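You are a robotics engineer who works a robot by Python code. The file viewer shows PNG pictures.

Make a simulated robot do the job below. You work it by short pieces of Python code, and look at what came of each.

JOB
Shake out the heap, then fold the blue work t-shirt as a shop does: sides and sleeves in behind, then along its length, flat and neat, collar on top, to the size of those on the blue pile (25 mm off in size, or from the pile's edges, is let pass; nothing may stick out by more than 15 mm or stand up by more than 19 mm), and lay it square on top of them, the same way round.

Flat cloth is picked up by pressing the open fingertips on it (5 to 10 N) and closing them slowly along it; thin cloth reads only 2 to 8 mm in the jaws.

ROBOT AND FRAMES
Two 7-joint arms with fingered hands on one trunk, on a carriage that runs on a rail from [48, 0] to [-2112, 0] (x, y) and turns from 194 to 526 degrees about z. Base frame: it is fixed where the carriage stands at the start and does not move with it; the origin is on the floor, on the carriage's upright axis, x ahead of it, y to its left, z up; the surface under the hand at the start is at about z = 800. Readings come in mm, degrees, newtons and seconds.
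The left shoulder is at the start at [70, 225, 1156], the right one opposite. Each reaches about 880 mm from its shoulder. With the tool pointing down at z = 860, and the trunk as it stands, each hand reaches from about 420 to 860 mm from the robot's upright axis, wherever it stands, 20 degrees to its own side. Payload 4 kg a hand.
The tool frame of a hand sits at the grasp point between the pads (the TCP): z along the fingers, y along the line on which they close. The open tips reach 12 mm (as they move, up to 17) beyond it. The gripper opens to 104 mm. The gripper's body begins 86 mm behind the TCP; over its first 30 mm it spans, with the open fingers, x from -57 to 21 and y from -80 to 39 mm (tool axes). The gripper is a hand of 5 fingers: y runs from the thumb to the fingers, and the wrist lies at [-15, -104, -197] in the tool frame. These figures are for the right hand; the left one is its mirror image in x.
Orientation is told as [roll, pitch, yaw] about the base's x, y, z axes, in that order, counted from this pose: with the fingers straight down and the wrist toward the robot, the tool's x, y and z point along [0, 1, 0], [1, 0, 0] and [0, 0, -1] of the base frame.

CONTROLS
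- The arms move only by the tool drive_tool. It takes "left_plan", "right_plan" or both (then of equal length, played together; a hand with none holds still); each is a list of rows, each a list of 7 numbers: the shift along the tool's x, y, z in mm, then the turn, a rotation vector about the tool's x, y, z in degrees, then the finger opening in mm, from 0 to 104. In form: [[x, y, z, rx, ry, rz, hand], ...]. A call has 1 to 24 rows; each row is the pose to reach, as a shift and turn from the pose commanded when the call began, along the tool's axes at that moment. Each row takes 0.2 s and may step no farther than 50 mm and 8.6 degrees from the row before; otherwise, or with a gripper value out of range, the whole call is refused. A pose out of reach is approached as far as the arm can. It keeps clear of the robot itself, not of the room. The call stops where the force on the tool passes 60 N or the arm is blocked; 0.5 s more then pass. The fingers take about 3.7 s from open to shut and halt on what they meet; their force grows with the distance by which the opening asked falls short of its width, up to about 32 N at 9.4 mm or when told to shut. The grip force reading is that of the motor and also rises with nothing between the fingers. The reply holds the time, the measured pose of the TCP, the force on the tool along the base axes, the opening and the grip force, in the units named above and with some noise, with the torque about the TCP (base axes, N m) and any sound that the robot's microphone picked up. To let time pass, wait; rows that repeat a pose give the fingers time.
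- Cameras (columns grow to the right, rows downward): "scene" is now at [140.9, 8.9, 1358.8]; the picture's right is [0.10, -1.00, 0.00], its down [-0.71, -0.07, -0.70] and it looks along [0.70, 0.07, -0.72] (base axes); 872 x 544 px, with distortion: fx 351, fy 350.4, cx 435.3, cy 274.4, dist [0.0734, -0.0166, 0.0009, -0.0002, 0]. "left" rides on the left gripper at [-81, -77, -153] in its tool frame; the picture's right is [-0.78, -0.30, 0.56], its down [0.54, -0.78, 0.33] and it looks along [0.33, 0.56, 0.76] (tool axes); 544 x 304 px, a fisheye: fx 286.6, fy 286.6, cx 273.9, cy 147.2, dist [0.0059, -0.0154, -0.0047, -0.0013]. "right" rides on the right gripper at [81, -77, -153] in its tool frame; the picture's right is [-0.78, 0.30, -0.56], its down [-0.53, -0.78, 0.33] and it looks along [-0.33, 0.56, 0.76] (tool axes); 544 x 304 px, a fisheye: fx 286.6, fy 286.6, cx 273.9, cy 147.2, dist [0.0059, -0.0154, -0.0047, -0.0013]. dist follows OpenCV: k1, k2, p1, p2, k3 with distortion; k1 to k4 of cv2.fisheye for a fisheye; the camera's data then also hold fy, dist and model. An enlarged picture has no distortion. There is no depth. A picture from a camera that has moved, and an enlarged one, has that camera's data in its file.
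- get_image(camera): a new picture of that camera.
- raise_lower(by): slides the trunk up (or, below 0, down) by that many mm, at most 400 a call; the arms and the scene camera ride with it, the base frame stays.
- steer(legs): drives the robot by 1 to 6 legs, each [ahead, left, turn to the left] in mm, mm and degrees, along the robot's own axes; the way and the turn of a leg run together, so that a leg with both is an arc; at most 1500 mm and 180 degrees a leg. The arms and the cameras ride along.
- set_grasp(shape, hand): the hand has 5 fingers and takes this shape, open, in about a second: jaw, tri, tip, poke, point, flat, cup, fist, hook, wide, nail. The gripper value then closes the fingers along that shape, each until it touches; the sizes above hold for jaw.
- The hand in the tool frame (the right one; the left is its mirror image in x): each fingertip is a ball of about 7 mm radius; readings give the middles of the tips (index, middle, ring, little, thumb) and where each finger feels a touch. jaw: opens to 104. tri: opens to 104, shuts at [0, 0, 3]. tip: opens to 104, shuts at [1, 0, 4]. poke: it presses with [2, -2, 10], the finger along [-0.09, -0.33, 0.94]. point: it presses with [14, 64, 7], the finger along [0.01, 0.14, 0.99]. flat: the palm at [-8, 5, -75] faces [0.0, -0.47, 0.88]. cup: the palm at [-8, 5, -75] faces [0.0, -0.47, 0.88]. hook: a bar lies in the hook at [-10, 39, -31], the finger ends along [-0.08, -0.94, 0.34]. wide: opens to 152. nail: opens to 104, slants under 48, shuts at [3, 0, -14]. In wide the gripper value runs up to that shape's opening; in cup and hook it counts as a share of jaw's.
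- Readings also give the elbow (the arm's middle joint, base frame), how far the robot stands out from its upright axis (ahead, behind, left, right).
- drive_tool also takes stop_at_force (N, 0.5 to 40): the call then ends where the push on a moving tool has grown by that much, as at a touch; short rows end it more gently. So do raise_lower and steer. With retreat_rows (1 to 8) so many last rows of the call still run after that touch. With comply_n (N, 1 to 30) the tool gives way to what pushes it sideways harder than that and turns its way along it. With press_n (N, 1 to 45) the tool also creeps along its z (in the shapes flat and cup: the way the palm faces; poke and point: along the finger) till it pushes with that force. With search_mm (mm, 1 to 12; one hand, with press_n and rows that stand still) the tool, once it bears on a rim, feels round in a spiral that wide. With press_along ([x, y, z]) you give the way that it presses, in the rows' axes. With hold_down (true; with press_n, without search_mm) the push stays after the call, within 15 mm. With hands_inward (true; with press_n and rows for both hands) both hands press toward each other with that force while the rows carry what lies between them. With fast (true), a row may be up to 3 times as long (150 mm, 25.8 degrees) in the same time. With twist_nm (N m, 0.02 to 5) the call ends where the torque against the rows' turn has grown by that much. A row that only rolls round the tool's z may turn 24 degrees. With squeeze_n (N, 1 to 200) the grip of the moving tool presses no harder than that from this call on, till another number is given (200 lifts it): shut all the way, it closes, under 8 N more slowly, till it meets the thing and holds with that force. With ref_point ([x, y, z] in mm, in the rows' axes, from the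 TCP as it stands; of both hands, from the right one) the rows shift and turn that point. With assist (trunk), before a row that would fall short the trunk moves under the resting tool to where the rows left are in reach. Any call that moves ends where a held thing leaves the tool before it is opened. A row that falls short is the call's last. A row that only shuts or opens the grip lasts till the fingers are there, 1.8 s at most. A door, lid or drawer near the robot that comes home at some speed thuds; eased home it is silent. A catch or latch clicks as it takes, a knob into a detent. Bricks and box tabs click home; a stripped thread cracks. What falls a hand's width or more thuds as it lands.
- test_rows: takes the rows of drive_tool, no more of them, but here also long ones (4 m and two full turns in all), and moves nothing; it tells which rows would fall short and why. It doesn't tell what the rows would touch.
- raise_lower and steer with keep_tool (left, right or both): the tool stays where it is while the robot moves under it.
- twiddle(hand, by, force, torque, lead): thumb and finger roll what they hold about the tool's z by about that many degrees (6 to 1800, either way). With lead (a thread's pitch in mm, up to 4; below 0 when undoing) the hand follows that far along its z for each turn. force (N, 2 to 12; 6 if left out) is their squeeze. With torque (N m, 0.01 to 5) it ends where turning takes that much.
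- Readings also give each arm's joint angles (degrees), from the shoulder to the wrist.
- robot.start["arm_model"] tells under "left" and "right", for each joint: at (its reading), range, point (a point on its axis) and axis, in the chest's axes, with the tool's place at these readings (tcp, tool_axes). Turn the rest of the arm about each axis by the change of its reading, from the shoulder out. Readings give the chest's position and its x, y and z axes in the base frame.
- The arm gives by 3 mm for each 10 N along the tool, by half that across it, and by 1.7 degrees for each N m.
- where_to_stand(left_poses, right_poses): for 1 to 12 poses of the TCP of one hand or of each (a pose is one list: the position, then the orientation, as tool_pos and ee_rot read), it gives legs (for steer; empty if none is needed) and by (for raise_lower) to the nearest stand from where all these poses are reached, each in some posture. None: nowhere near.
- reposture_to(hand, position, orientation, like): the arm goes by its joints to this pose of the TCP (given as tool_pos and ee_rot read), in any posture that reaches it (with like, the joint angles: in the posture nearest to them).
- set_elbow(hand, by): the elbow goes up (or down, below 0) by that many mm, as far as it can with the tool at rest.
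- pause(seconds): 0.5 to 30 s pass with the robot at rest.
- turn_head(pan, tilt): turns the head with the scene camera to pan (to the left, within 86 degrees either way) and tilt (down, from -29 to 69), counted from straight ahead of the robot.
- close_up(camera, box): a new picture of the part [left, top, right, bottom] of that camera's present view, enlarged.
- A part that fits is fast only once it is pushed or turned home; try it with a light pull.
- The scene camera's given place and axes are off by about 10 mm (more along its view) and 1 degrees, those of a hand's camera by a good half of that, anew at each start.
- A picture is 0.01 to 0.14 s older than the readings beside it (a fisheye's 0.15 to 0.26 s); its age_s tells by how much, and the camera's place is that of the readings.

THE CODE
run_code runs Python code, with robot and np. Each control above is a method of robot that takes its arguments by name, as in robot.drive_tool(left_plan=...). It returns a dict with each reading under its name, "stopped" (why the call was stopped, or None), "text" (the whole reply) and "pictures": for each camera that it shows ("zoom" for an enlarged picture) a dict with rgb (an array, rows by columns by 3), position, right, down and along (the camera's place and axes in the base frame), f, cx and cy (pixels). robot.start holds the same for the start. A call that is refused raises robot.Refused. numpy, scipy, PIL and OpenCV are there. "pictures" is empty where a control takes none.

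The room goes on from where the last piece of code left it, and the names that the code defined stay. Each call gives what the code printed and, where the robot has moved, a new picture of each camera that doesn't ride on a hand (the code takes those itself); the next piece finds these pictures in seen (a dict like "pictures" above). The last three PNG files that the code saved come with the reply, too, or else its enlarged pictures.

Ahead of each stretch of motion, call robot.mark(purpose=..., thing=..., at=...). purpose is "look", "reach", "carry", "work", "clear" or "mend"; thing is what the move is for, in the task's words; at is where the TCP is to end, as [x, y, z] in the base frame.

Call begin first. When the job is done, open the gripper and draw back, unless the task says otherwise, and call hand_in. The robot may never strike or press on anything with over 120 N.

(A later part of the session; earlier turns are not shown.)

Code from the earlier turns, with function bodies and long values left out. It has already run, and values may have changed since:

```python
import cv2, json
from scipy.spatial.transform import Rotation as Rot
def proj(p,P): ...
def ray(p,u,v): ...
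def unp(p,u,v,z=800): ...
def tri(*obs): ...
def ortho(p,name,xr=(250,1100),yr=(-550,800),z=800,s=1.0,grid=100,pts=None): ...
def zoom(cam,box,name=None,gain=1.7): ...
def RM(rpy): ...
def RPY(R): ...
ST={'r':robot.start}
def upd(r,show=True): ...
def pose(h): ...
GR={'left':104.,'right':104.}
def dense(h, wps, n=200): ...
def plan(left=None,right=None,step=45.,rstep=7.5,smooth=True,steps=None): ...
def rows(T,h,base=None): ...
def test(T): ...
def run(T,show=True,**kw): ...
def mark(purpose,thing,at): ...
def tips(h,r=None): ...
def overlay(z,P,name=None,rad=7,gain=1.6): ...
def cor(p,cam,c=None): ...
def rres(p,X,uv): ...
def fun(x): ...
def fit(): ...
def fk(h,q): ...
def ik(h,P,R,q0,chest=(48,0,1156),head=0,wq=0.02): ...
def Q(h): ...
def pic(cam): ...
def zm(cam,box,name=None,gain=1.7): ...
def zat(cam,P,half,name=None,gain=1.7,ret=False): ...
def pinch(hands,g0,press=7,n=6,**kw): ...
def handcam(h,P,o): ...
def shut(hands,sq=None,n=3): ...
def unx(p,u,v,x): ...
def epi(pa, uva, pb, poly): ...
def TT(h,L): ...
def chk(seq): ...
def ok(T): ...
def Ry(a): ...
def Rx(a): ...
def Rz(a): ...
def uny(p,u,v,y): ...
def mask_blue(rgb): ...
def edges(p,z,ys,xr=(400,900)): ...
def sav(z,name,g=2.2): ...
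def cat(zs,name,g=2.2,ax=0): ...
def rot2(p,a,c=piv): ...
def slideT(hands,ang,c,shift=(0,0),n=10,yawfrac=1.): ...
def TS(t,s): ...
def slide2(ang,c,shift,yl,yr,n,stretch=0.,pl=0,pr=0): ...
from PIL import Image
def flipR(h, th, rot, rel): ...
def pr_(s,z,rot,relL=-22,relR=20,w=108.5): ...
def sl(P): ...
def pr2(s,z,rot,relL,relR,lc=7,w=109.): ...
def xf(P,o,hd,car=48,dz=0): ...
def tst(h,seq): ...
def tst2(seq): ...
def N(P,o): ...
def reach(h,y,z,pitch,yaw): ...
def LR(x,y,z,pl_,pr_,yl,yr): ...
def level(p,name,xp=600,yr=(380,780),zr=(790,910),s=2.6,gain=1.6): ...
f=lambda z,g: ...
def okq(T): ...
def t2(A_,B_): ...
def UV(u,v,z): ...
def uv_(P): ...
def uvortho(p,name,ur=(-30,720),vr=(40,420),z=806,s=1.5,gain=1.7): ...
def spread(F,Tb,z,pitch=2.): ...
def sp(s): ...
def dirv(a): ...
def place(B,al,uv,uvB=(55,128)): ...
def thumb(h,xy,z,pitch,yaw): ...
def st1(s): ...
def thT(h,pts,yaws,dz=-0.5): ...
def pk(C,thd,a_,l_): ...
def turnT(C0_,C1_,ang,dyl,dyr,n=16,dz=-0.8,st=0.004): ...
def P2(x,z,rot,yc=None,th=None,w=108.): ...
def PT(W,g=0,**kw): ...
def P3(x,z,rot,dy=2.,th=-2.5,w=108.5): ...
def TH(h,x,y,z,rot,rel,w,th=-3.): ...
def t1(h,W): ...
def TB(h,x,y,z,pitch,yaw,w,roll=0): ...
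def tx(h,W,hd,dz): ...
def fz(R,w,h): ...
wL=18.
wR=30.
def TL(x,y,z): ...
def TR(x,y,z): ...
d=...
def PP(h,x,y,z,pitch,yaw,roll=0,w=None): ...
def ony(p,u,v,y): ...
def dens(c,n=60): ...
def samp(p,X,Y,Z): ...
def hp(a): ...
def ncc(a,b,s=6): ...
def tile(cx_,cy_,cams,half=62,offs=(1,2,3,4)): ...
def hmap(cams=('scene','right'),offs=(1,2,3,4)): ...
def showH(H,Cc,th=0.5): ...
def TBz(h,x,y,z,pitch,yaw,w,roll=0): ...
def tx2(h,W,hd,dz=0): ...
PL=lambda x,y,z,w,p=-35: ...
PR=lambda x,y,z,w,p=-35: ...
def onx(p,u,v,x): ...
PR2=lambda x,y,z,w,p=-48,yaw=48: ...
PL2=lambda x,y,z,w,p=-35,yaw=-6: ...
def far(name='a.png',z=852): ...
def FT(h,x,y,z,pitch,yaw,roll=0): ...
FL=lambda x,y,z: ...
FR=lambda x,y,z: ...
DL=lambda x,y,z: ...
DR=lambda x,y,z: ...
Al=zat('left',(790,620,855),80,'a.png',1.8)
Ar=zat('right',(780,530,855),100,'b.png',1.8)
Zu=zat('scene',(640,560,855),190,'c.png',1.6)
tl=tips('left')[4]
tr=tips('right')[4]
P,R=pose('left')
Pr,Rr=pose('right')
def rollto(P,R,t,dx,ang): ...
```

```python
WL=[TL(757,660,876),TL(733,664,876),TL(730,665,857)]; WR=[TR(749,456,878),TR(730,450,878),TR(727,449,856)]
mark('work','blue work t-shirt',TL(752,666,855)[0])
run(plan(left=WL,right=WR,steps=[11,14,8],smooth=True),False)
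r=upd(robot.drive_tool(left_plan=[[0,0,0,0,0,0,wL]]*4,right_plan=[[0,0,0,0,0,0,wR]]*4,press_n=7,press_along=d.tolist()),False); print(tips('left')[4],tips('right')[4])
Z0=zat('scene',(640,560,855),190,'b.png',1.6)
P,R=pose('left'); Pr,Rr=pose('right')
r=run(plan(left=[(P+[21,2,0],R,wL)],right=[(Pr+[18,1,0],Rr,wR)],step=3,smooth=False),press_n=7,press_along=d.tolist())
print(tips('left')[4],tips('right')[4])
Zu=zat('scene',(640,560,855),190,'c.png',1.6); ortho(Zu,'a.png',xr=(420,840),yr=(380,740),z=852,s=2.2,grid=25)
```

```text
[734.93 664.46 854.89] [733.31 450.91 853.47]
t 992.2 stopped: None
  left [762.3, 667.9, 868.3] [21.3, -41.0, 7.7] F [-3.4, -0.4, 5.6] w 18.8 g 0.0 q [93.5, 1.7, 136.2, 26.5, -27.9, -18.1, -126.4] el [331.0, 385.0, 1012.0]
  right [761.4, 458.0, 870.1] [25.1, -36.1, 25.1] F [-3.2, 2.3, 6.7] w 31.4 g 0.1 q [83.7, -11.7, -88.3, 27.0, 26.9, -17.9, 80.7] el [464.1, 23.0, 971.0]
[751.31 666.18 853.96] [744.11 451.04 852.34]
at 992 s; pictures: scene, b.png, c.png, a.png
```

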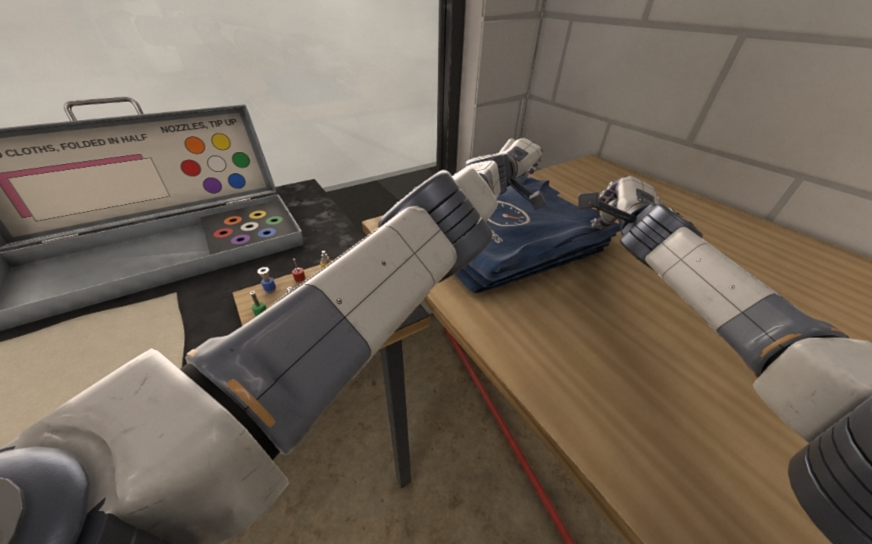

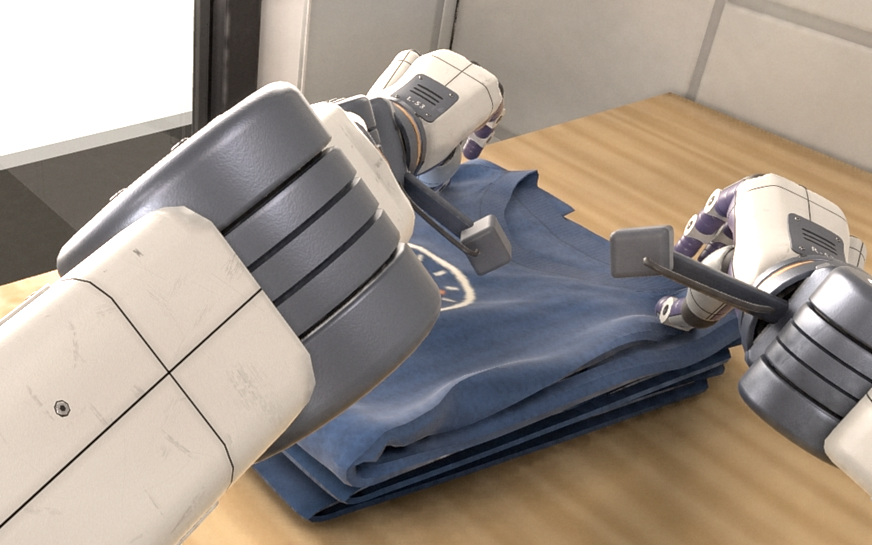

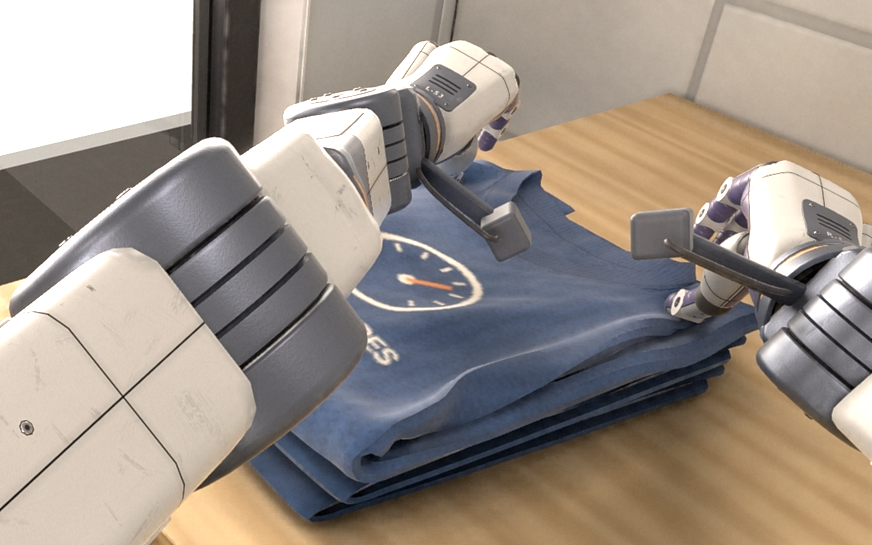

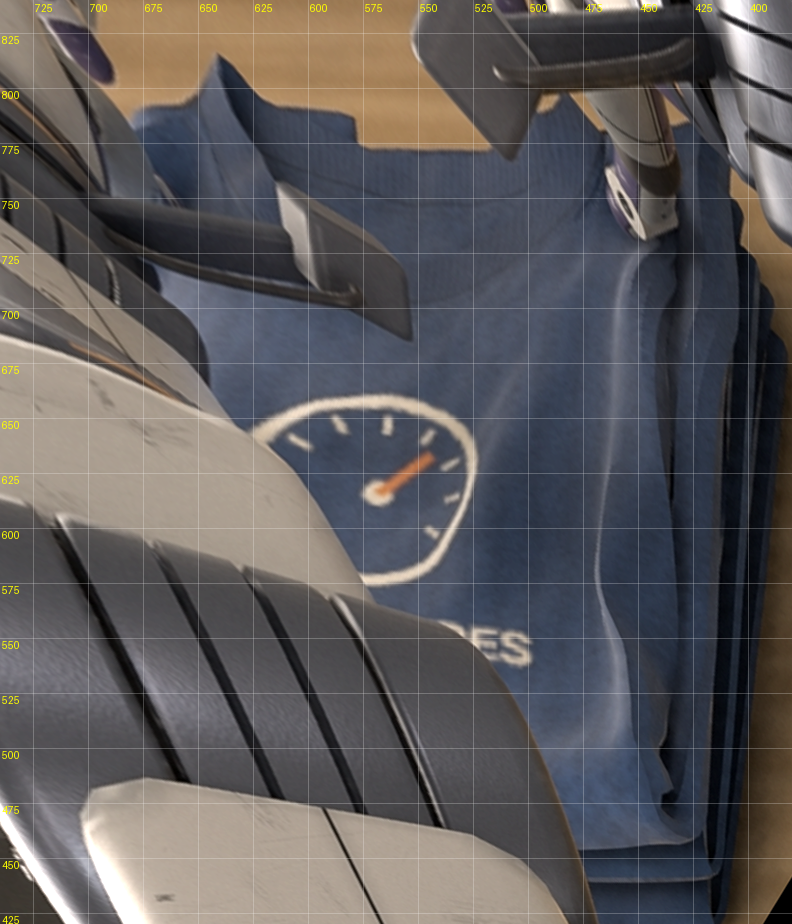

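```python
P,R=pose('left'); Pr,Rr=pose('right')
WL=[(P+[10,0,0],R,wL)]; WR=[(Pr+[12,-2,0],Rr,wR)]
print(t1('left',WL),t1('right',WR))
mark('work','blue work t-shirt',WL[-1][0])
r=run(plan(left=WL,right=WR,step=2.5,smooth=False),press_n=6.5,press_along=d.tolist())
print(tips('left')[4],tips('right')[4]); print([l for l in r['text'].split('\n') if 'reach' in l])
Zu=zat('scene',(640,560,855),190,'c.png',1.6); ortho(Zu,'a.png',xr=(420,840),yr=(380,740),z=852,s=2.2,grid=25)
Ar=zat('right',(780,530,855),100,'b.png',1.8)
```

```text
every row is in reach every row is in reach
t 995.1 stopped: None
  left [772.6, 667.9, 866.4] [21.3, -41.1, 7.7] F [-3.8, -0.8, 5.8] w 18.8 g 0.1 q [88.5, 5.8, 136.2, 12.6, -41.8, -11.8, -111.6] el [319.0, 406.0, 983.0]
  right [773.4, 456.0, 867.2] [25.0, -36.1, 25.0] F [-3.9, 1.3, 6.3] w 31.1 g 0.0 q [83.9, -15.3, -89.7, 17.7, 38.0, -12.9, 70.6] el [451.1, 40.0, 972.0]
[760.7  668.02 853.59] [756.61 451.24 850.78]
[]
at 996 s; pictures: scene, c.png, a.png, b.png
```

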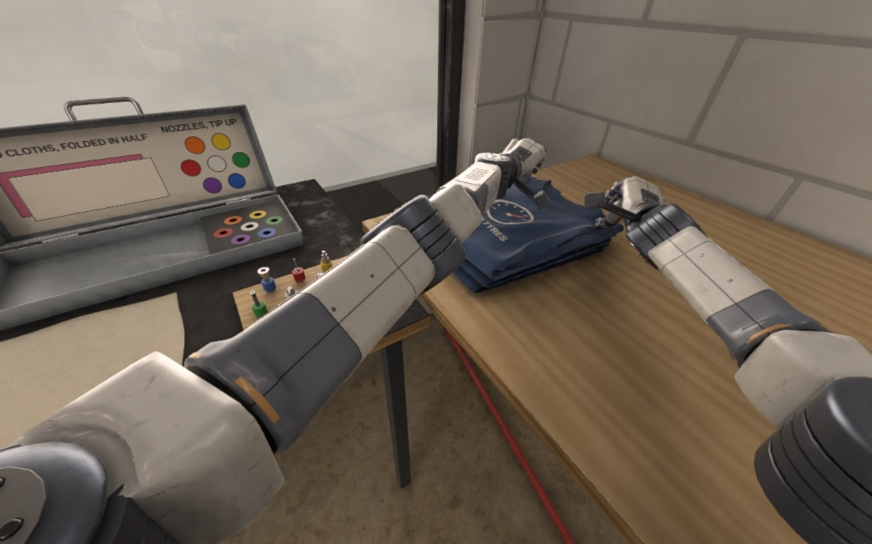

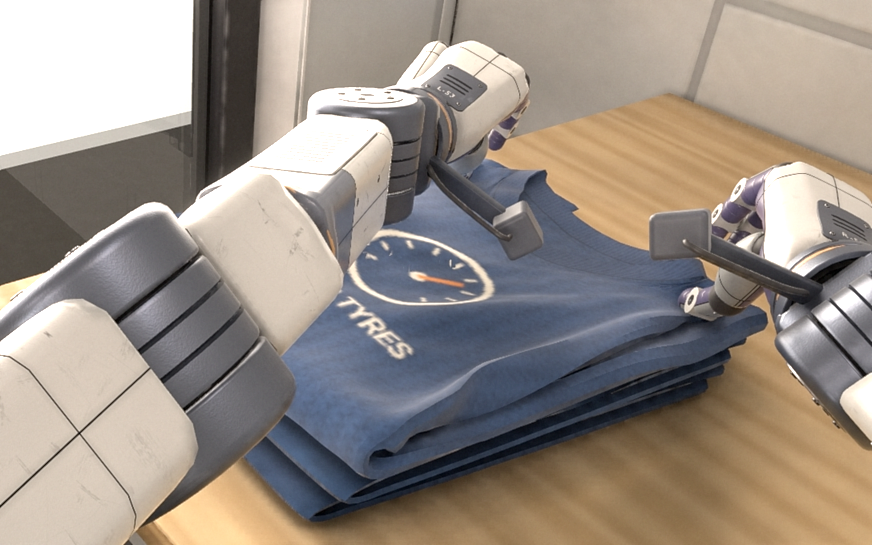

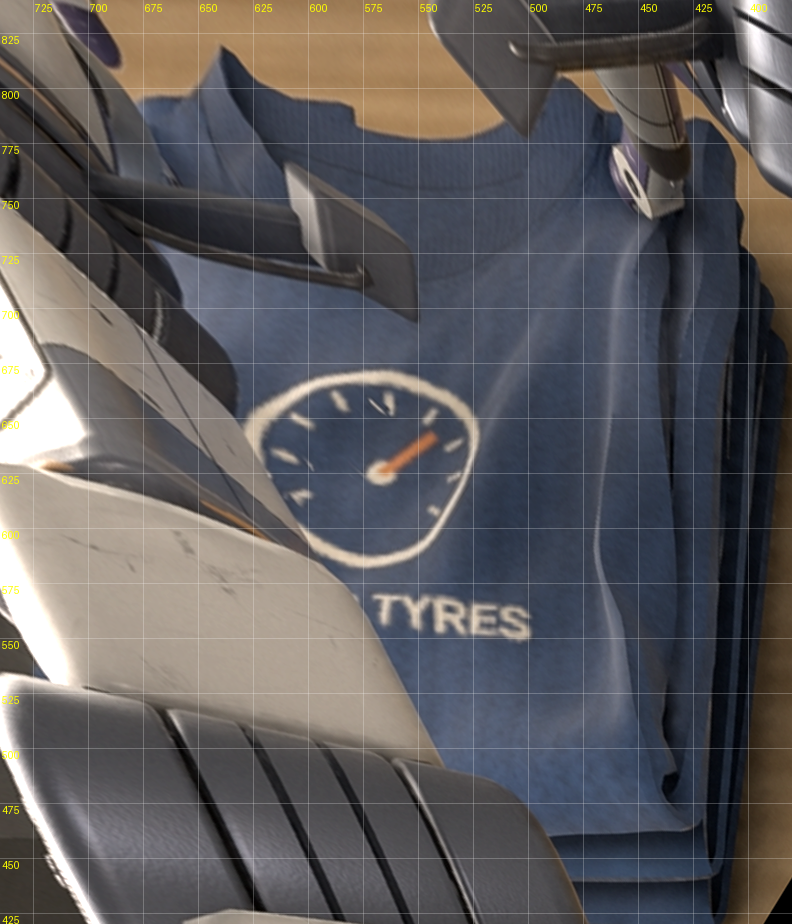

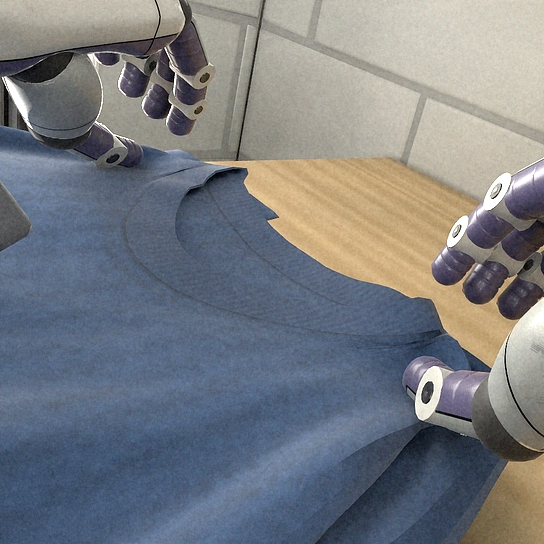

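```python
P,R=pose('left'); Pr,Rr=pose('right')
mark('clear','blue work t-shirt',(530,690,1035))
run(plan(left=[(P+[-1,0,14],R,wL),(P+[-8,0,34],R,wL)],right=[(Pr+[-1,0,14],Rr,wR),(Pr+[-8,0,34],Rr,wR)],steps=[6,12],smooth=False),False)
upd(robot.raise_lower(by=145),False)
T=plan(left=[((530,690,1035),(0,-13,10),60)],right=[((640,320,985),(0,-24,60),60)],step=42,rstep=7.5)
if ok(T): run(T)
Zt=zat('scene',(630,560,855),200,'a.png',1.6)
ortho(Zt,'b.png',xr=(420,860),yr=(380,760),z=854,s=2.2,grid=50)
Cr=zat('right',(630,540,855),210,'c.png',1.7)
```

```text
t 1002.2 stopped: None
  left [529.6, 689.3, 1035.9] [0.0, -12.9, 10.0] F [0.3, 0.0, -0.4] w 58.8 g 0.1 q [117.5, 3.6, 126.5, 67.1, -78.5, -59.7, -90.3] el [294.0, 385.0, 1297.0]
  right [640.2, 319.6, 985.4] [0.2, -24.0, 59.9] F [0.7, 0.8, -0.2] w 61.3 g 0.0 q [96.4, 20.5, -103.7, 87.4, 45.4, -31.4, 61.1] el [532.0, -154.0, 1183.0]
at 1002 s; pictures: scene, a.png, b.png, c.png
```

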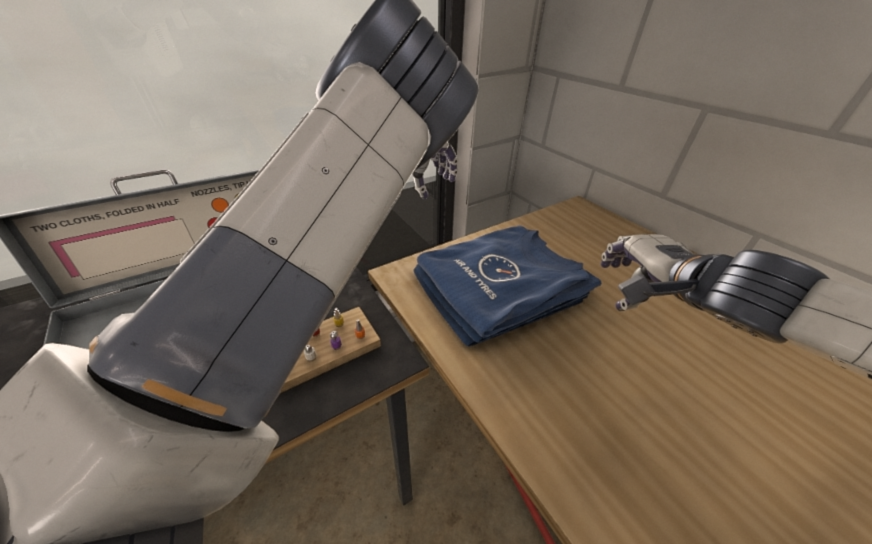

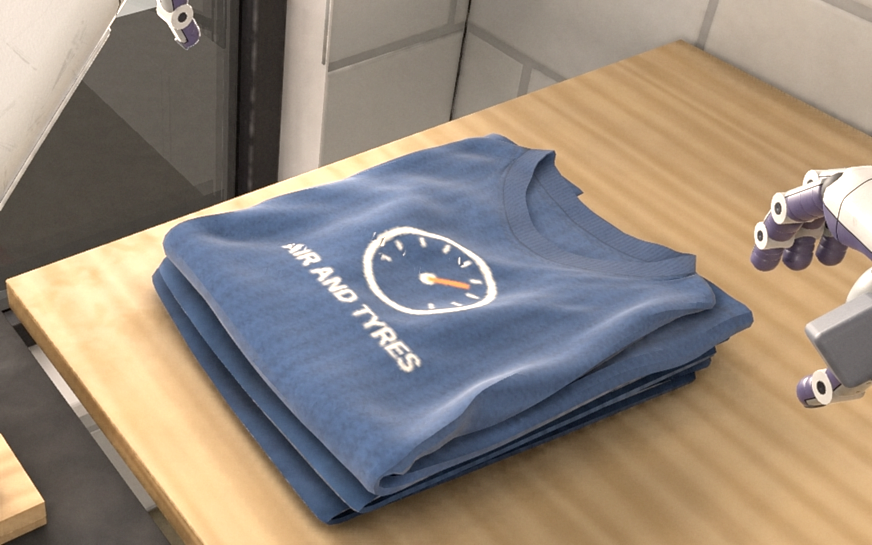

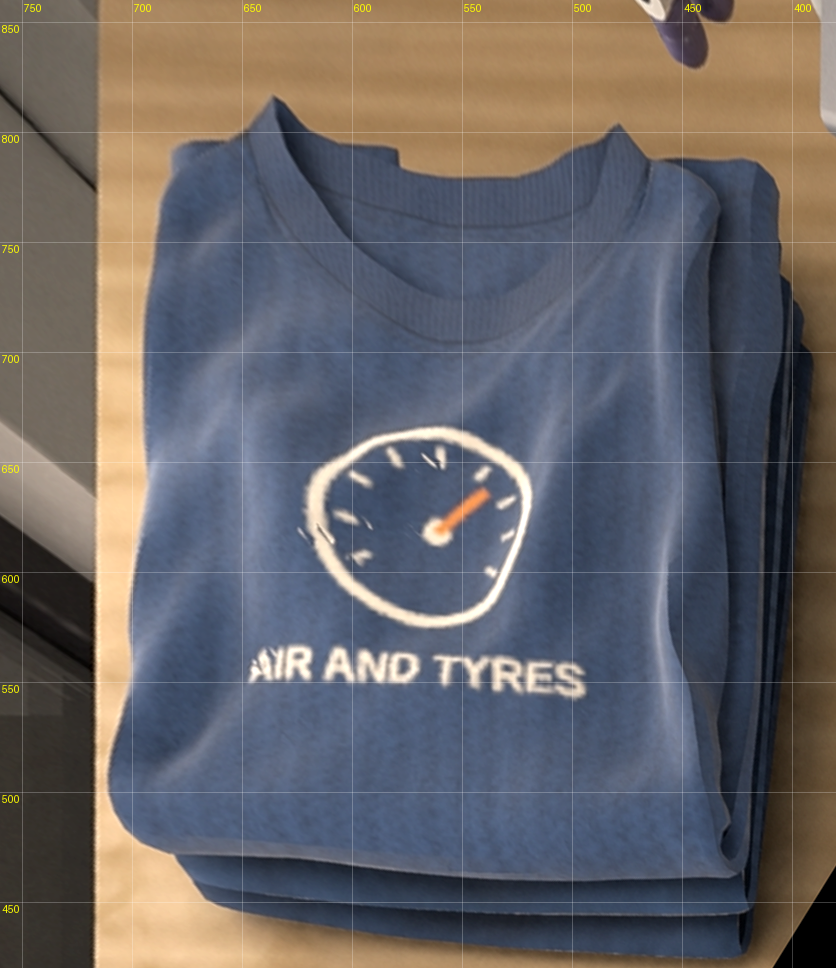

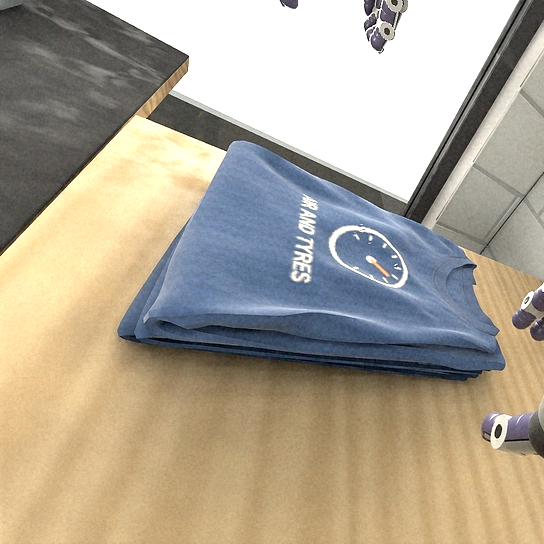

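```python
L1=zat('left',(740,450,850),100,'a.png',1.8); S1=zat('scene',(740,450,850),65,'b.png',1.7); R1=zat('right',(740,450,850),75,'c.png',2.0)
```

```text
at 1002 s; pictures: a.png, b.png, c.png
```

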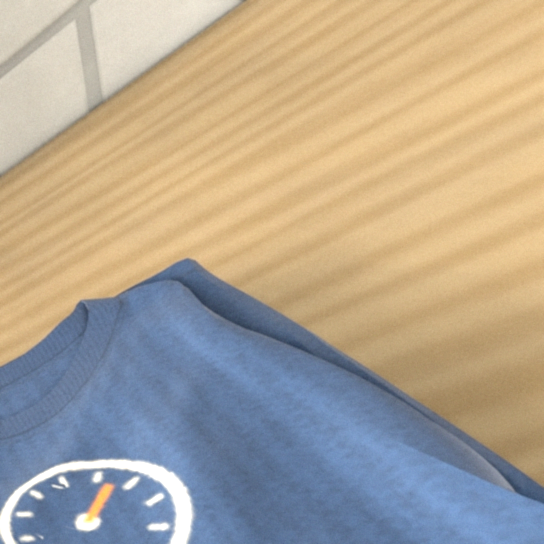

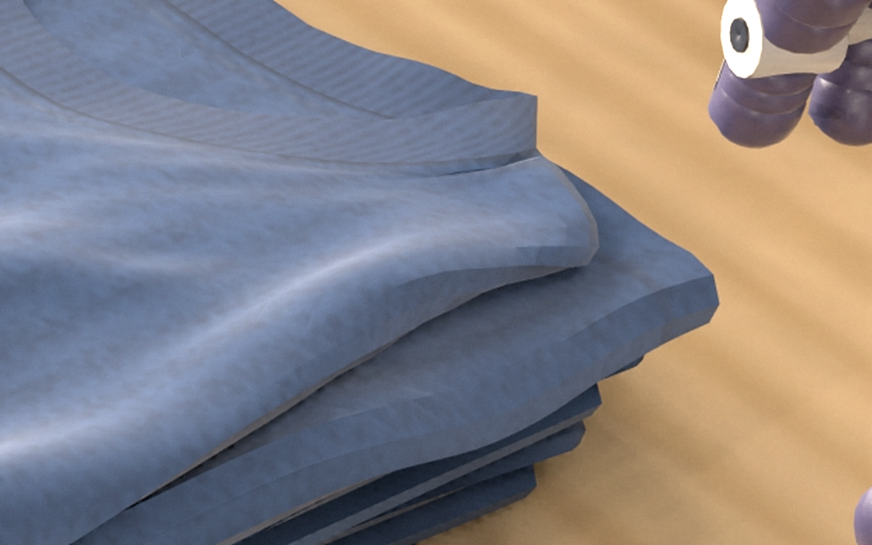

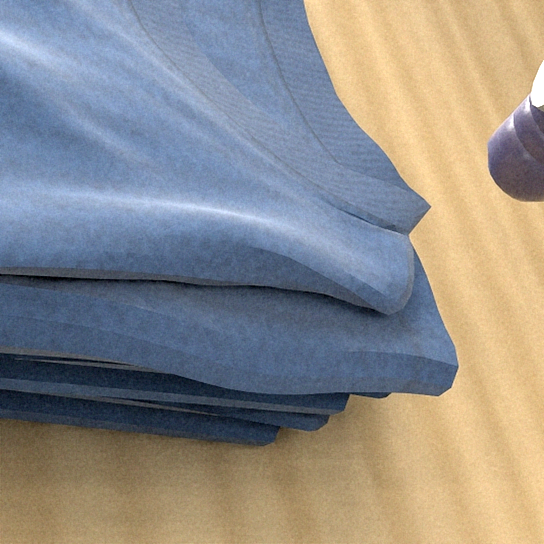

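```python
for nm,o in [('tipR',[(S1,537,96),(L1,80,300),(R1,431,207)]),('base',[(S1,536,150),(L1,119,296),(R1,409,234)]),('shoulder',[(S1,597,243),(L1,178,282),(R1,411,297)]),('hem top',[(S1,712,274),(L1,188,259),(R1,457,362)]),('hem low',[(S1,716,308),(L1,195,262),(R1,452,385)])]:
    X,e=tri(*o); print(nm,X.round(),e)
H,Cc=hmap(offs=(0,1,2,3,4)); showH(H,Cc)
im=cv2.applyColorMap(np.clip((np.nan_to_num(H)-845)*255/35,0,255).astype(np.uint8),cv2.COLORMAP_JET)[...,::-1].copy(); im[Cc<0.5]=0
Image.fromarray(im).resize((600,720)).save('a.png')
```

```text
tipR [808. 480. 851.] [0.5, 1.7, 2.1]
base [787. 464. 855.] [0.9, 2.5, 2.8]
shoulder [772. 435. 856.] [0.7, 4.6, 5.2]
hem top [792. 419. 849.] [0.4, 2.7, 2.8]
hem low [792. 415. 843.] [1.0, 2.5, 3.5]
   y 690 675 660 645 630 615 600 585 570 555 540 525 510 495 480 465 450 435
 810   .   .  58  65  66   .  64   .   .  69  77  69  77  73  77  77  67  58
 795   .   .   .   .  56   .   .   .   .   .  77  78  79  79  79  79  79   .
 780  71   .   .  51  51  50   .   .   .   .   .   .   .   .  58  79   .   .
 765  54  54   .  50  49  49  45   .   .   .   .   .   .   .  78  61  59   .
 750  55  56  58  61   .  46  44  41   .   .  45   .   .   .   .  65  64  55
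 735   .   .  61  53  52   .   .   .   .   .   .   .   .   .  63  58  64  56
 720  60  60   .  54   .  54   .   .  40   .   .   .   .  58  66  58  65  52
 705   .  60  56  57  58  54  51   .   .   .   .   .  59  63  67  55  62  53
 690   .  58  58  61  58  55  50   .  44  45  50  54  56  53  53  54  61  53
 675   .  58  61  63  65  60  50  48  49  48  49  48  52  54  53  53  56  53
 660   .   .  62  65  66  47  54  54  52  50  47  49  54  56  52  52  56  52
 645   .   .  63  65  67  65  61  58  53  50  49  51  54  56  53  52  56  51
 630  55   .  63  64  67  66  66  58  52  51  51  53  56  55  52  52  59  49
 615  58  61  63  63  66  67  63  57  52  52  53  56  59  56  53  53  61  50
 600   .  62  63  63  66  67  64  61  55  53  54  57  61  57  53  54  63  49
 585   .  63  64  63  65  67  65  62  58  55  56  59  61  41  53  55  63  45
 570   .  65  66  62  64  66  66  63  59  57  59  61  60  56  54  57  67  48
 555   .  65  62  61  63  65  65  65  63  62  62  61  59  58  54  55  68  43
 540   .  65  61  61  63  65  65  64  64  63  62  60  60  58  54  55  66  46
 525  43  52  61  64  64  64  64  63  63  61  60  60  60  58  56  56  62  70
 510  55  64  64  66  66  65  65  63  61  61  60  60  61  61  59  59  61  68
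 495   .  67  70  68  67  66  66  64  62  61  60  60  62  63  63  65  65  66
 480   .   .   .   .   .   .   .   .   .   .  58  60   .   .   .   .   .   .
[850. 860. 866. 870.]
at 1002 s; pictures: a.png
```

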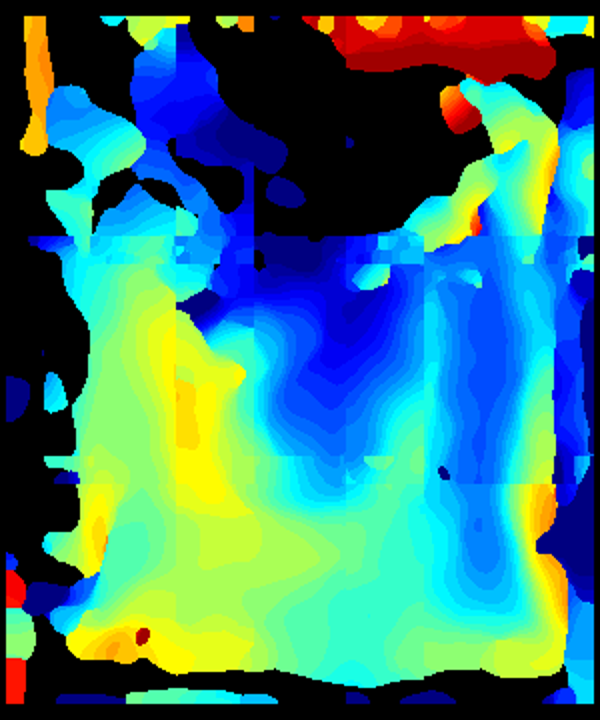

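```python
mark('work','blue work t-shirt',(490,520,790))
for h in('left','right'): upd(robot.set_grasp(shape='flat',hand=h),False); GR[h]=96
FL2=lambda x,y,z: FT('left',x,y,z,-24,14)
WL=[FL2(500,668,925),FL2(503,668,885),FL2(504,668,860)]
WR=[PP('right',500,450,925,-28,82,w=96),PP('right',489,478,885,-28,85,w=96),PP('right',490,480,860,-28,85,w=96)]
for a in WL[-1:]: print('L wrist',(a[0]+a[1]@[15,-104,-197]).round(),'cam',(a[0]+a[1]@[-81,-77,-153]).round())
ch=np.array(ST['r']['chest position'],float); hd=ST['r']['robot x, y, heading'][2]; chk([(ch,hd,a,b) for a,b in zip(WL,WR)])
T=plan(left=WL,right=WR,steps=[40,20,7],rstep=7); print(ok(T))
```

```text
L wrist [247. 607. 935.] cam [311. 524. 906.]
 l q[108, 7, 138, 100, -42, -73, -139] e0 el[305, 406, 1242] wr[242, 607, 1000] r q[79, -6, -106, 63, 33, -12, 58] e0 el[479, -8, 1083] wr[485, 296, 982]
 l q[103, 8, 140, 96, -39, -73, -141] e0 el[307, 416, 1210] wr[245, 607, 960] r q[77, -15, -114, 48, 37, -2, 58] e0 el[447, 32, 1070] wr[482, 324, 942]
 l q[99, 9, 142, 93, -37, -73, -142] e0 el[307, 421, 1189] wr[246, 607, 935] r q[74, -17, -116, 43, 37, 1, 58] e0 el[434, 40, 1053] wr[484, 326, 917]
True
at 1004 s; pictures: scene
```

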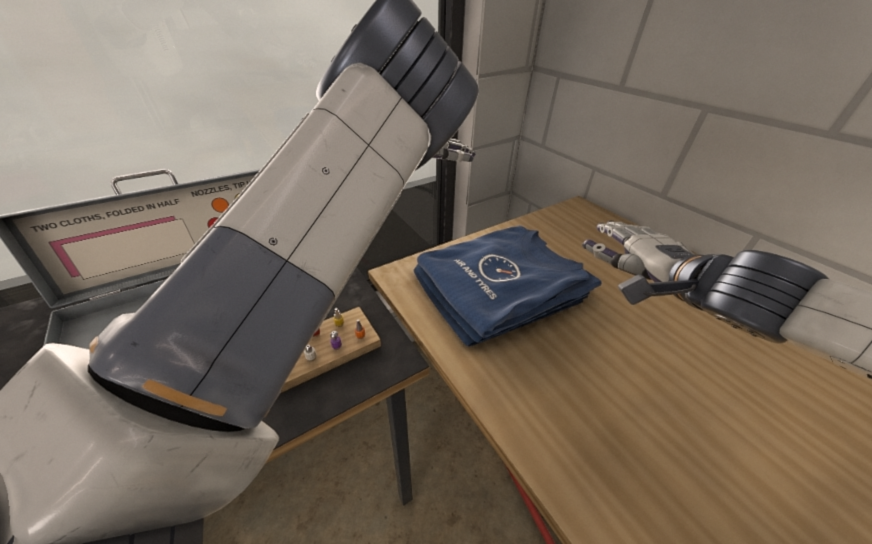

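```python
WL=[FL2(500,670,925),FL2(503,670,885),FL2(504,670,860)]
WR=[PP('right',500,445,925,-28,82,w=96),PP('right',489,468,885,-28,85,w=96),PP('right',490,470,860,-28,85,w=96)]
T=plan(left=WL,right=WR,steps=[40,20,7],rstep=7)
mark('work','blue work t-shirt',WR[-1][0]); run(T,False)
print(ST['r']['left_wrist_force'],ST['r']['right_wrist_force'])
r=upd(robot.drive_tool(left_plan=[[0,0,0,0,0,0,96]]*8,right_plan=[[0,0,0,0,0,0,96]]*8,press_n=11))
print(tips('left').round(),tips('right').round())
Zx=zat('scene',(560,560,855),170,'a.png',1.6); Cr=zat('right',(480,540,855),110,'b.png',1.7); El=zat('left',(480,620,855),90,'c.png',1.6)
```

```text
[-0.3, -0.3, 0.8] [0.7, 1.2, 1.3]
t 1009.6 stopped: None
  left [421.3, 635.1, 788.4] [0.1, -25.6, 14.2] F [0.2, 0.3, 9.3] w 0.0 g 0.1 q [97.8, 11.1, 144.5, 91.2, -35.7, -72.9, -144.3] el [303.0, 430.0, 1181.0]
  right [485.1, 501.1, 785.4] [-0.6, -28.3, 85.3] F [1.5, 1.6, 10.1] w 96.0 g 0.1 q [71.7, -14.7, -112.6, 44.5, 49.6, 0.0, 39.7] el [438.0, 29.0, 1043.0]
[[498. 643. 854.]
 [504. 666. 853.]
 [489. 686. 852.]
 [459. 702. 854.]
 [461. 603. 854.]] [[479. 574. 853.]
 [502. 584. 853.]
 [523. 573. 854.]
 [544. 545. 854.]
 [446. 533. 852.]]
at 1010 s; pictures: scene, a.png, b.png, c.png
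```

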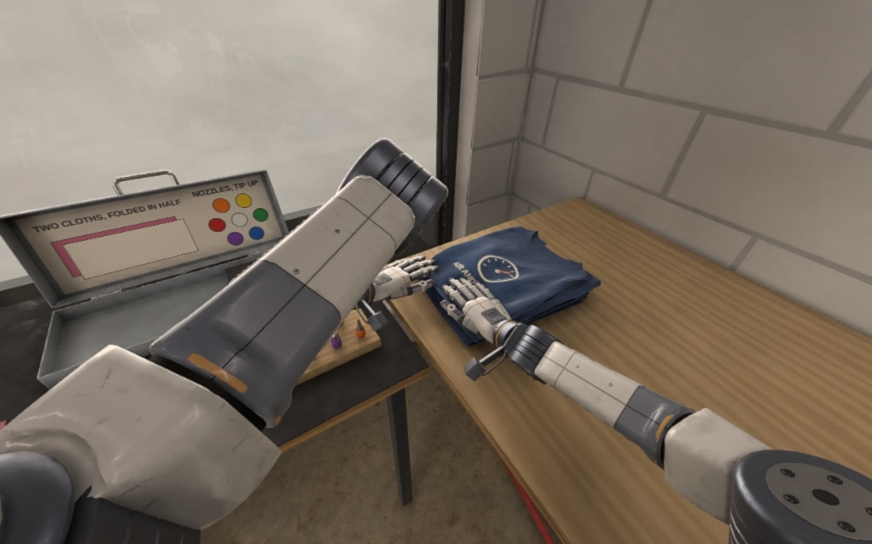

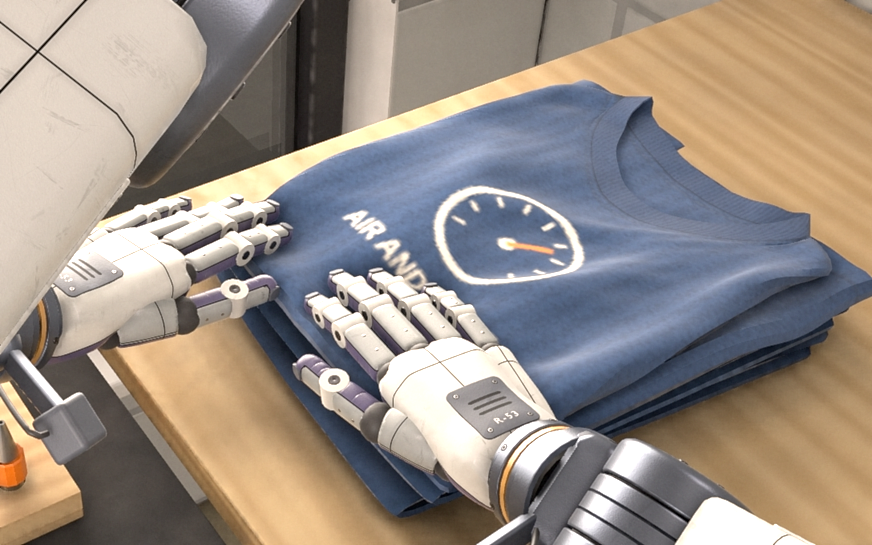

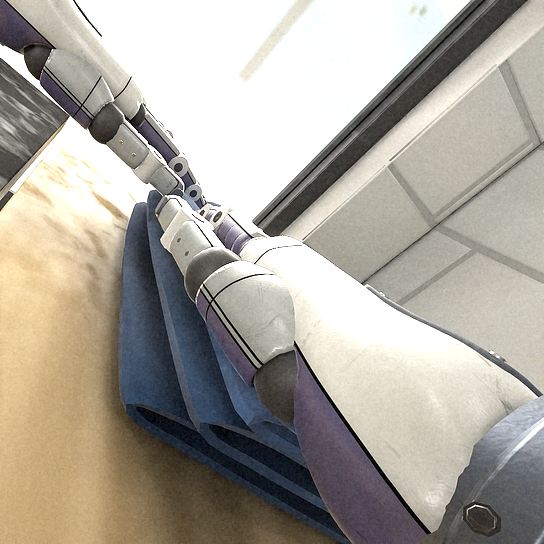

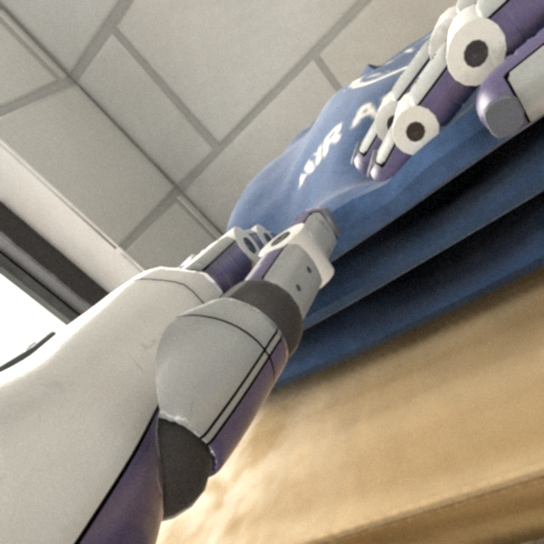

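```python
A=lambda x,y,z: FT('left',x,y,z,-26,14)
B=lambda x,y,z: FT('right',x,y,z,-24,55)
WL=[FL2(504,670,888),A(610,642,900),A(635,635,880),A(636,636,860)]
WR=[PP('right',490,468,888,-28,85,w=96),B(565,490,900),B(574,474,880),B(575,473,860)]
T=plan(left=WL,right=WR,steps=[14,35,16,8],rstep=7.5)
if ok(T):
    mark('work','blue work t-shirt',WR[-1][0]); run(T,False)
    print(tips('left').round(),tips('right').round(),ST['r']['left_wrist_force'],ST['r']['right_wrist_force'])
    P,R=pose('left'); Pr,Rr=pose('right')
    T=plan(left=[(P+[0,0.5,0],R,96),(P+[2,14,0],R,96)],right=[(Pr+[0,-0.5,0],Rr,96),(Pr+[2,-14,0],Rr,96)],steps=[0.11,2.5],smooth=False)
    r=run(T,press_n=7); print(tips('left').round(),tips('right').round())
    Zx=zat('scene',(620,560,855),190,'a.png',1.6); Cr=zat('right',(540,540,855),130,'b.png',1.7)
```

```text
[[632. 610. 856.]
 [637. 634. 855.]
 [623. 654. 856.]
 [593. 669. 856.]
 [594. 570. 858.]] [[548. 478. 856.]
 [574. 474. 855.]
 [587. 453. 856.]
 [591. 420. 857.]
 [499. 457. 861.]] [-1.8, -1.0, 8.8] [1.2, 1.9, 3.0]
t 1019.2 stopped: None
  left [556.9, 614.2, 792.3] [0.3, -25.6, 13.0] F [-1.3, -6.1, 7.3] w 0.0 g 0.1 q [93.3, -0.3, 142.4, 74.1, -29.9, -57.0, -131.7] el [337.0, 373.0, 1156.0]
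  right [514.1, 394.1, 792.1] [-0.2, -24.4, 55.7] F [0.4, 5.4, 5.9] w 0.0 g 0.1 q [55.4, 3.4, -85.1, 79.5, 2.0, -47.2, 66.1] el [455.0, -76.0, 961.0]
[[634. 620. 856.]
 [639. 644. 855.]
 [625. 662. 856.]
 [594. 679. 861.]
 [597. 582. 859.]] [[549. 465. 854.]
 [572. 462. 854.]
 [586. 440. 855.]
 [591. 408. 857.]
 [497. 444. 858.]]
at 1020 s; pictures: scene, a.png, b.png
```

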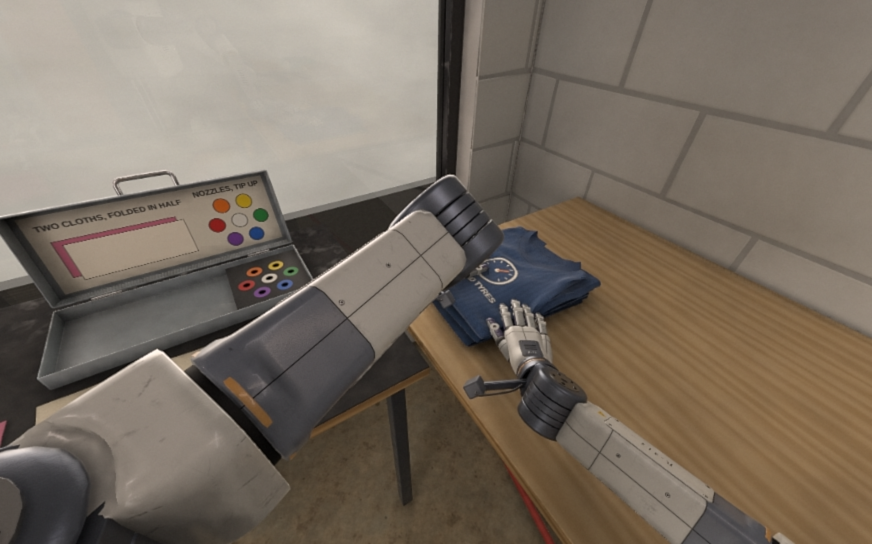

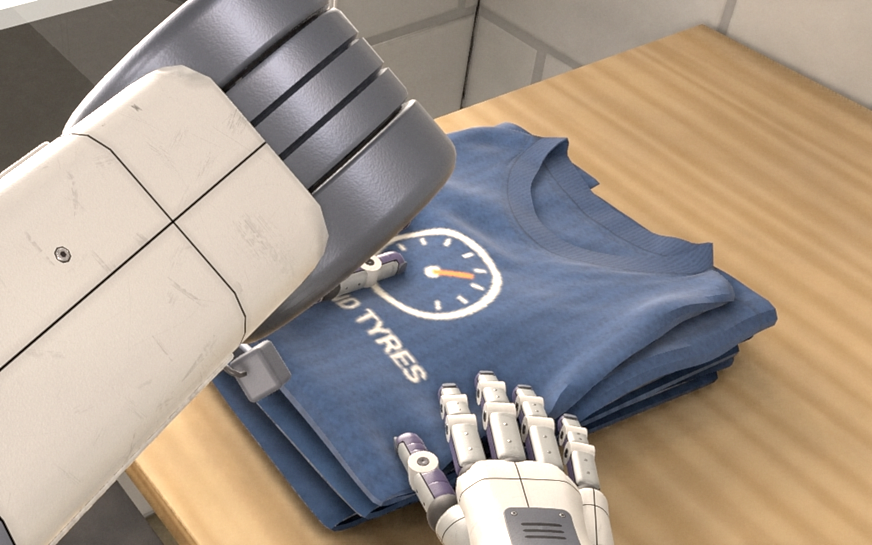

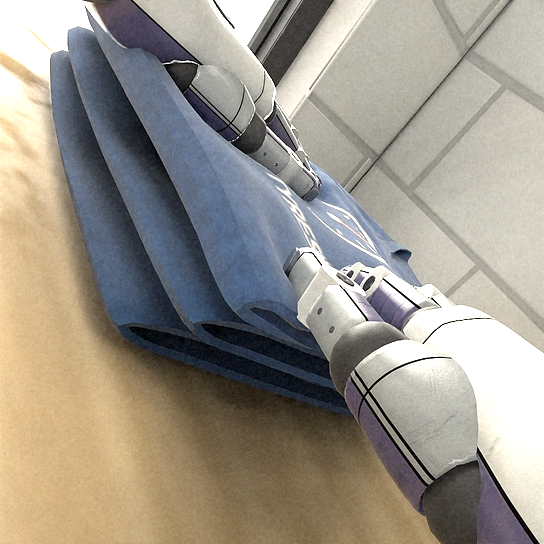

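```python
print(ST['r']['time'],pose('left')[0],pose('right')[0])
P,R=pose('left'); Pr,Rr=pose('right')
A2=lambda x,y,z: FT('left',x,y,z,-23,14)
B2=lambda x,y,z: FT('right',x,y,z,-22,45)
WL=[(P+[0,0,28],R,96),A2(715,660,915)]; WR=[(Pr+[0,0,28],Rr,96),B2(700,440,925)]
T=plan(left=WL,right=WR,steps=[12,34],rstep=7,smooth=False)
if ok(T):
    mark('reach','blue work t-shirt',WR[-1][0]); run(T)
    Zx=zat('scene',(620,560,855),190,'a.png',1.6); Cr=zat('right',(640,500,855),150,'b.png',1.8); Al=zat('left',(740,540,855),130,'c.png',1.7)
```

```text
1019.2 [556.9 614.2 792.3] [514.1 394.1 792.1]
t 1021.5 stopped: None
  left [629.9, 631.5, 846.8] [-0.6, -21.8, 15.2] F [0.0, -0.3, -0.4] w 0.0 g 0.1 q [95.1, -1.8, 137.2, 59.4, -42.8, -43.0, -109.8] el [340.0, 366.0, 1168.0]
  right [630.2, 381.9, 858.1] [0.3, -21.0, 44.3] F [0.5, 0.7, -0.4] w 0.0 g 0.0 q [65.7, 3.4, -79.6, 70.0, 17.0, -50.6, 60.3] el [484.0, -65.0, 1016.0]
at 1021 s; pictures: scene, a.png, b.png, c.png
```

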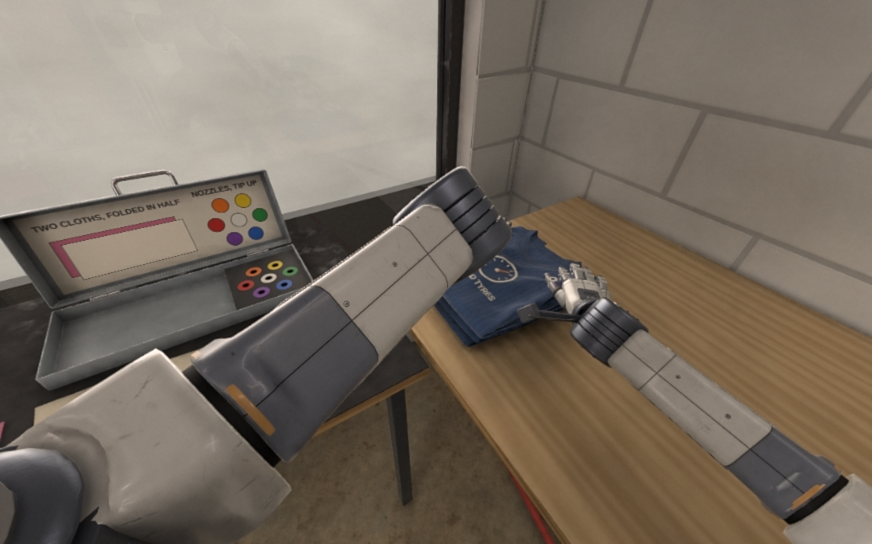

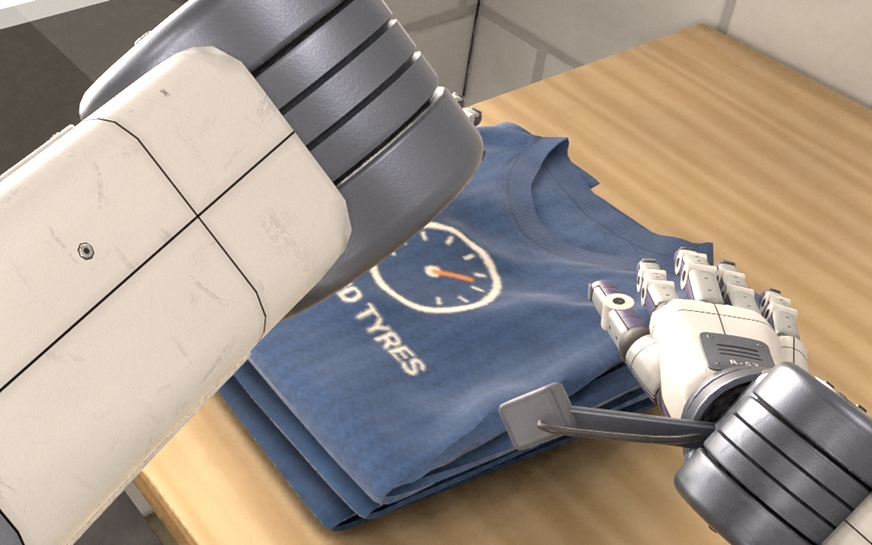

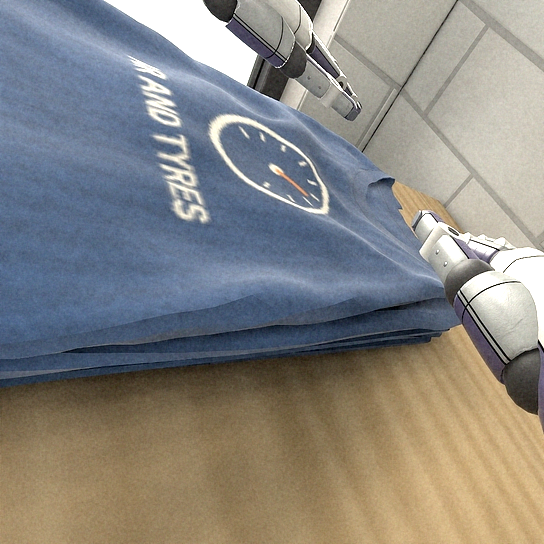

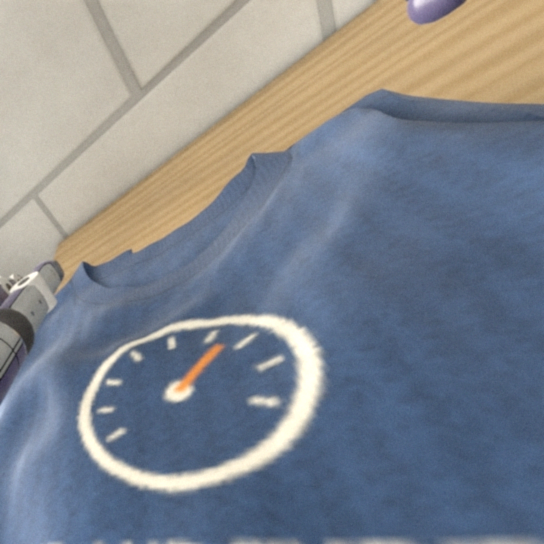

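```python
WL=[A2(722,660,882),A2(724,660,861)]; WR=[B2(738,462,884),B2(741,461,861)]
T=plan(left=WL,right=WR,steps=[22,8],rstep=7,smooth=False)
if ok(T):
    mark('work','blue work t-shirt',WR[-1][0]); run(T,False)
    print(tips('left').round(),tips('right').round(),ST['r']['left_wrist_force'],ST['r']['right_wrist_force'])
    P,R=pose('left'); Pr,Rr=pose('right')
    T=plan(left=[(P+[0.5,0,0],R,96),(P+[3,1,0],R,96)],right=[(Pr+[0,-0.5,0],Rr,96),(Pr+[3,-11,0],Rr,96)],steps=[0.11,2.2],smooth=False)
    r=run(T,press_n=4.5); print(tips('left').round(),tips('right').round())
    Cr=zat('right',(720,450,855),80,'b.png',1.8); Al=zat('left',(760,500,855),100,'c.png',1.7)
```

```text
[[720. 634. 861.]
 [725. 658. 859.]
 [709. 678. 860.]
 [680. 692. 862.]
 [682. 594. 866.]] [[715. 468. 855.]
 [739. 461. 861.]
 [749. 439. 862.]
 [747. 405. 865.]
 [663. 459. 867.]] [0.1, -0.3, 0.3] [0.7, 1.1, 0.3]
t 1025.9 stopped: None
  left [641.3, 626.7, 794.7] [-0.2, -23.5, 13.8] F [-1.4, -0.6, 2.5] w 0.0 g 0.1 q [85.4, -0.9, 134.0, 49.8, -34.8, -42.1, -111.5] el [335.0, 371.0, 1111.0]
  right [668.8, 393.5, 794.5] [-0.2, -22.6, 45.1] F [-0.1, 2.6, 4.3] w 0.0 g 0.0 q [64.0, -2.2, -84.1, 50.7, 14.1, -34.7, 62.6] el [465.0, -37.0, 1006.0]
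[[720. 633. 856.]
 [725. 659. 855.]
 [710. 677. 861.]
 [681. 693. 857.]
 [684. 595. 860.]] [[717. 459. 855.]
 [740. 450. 853.]
 [749. 427. 854.]
 [748. 394. 857.]
 [666. 446. 859.]]
at 1026 s; pictures: scene, b.png, c.png
```

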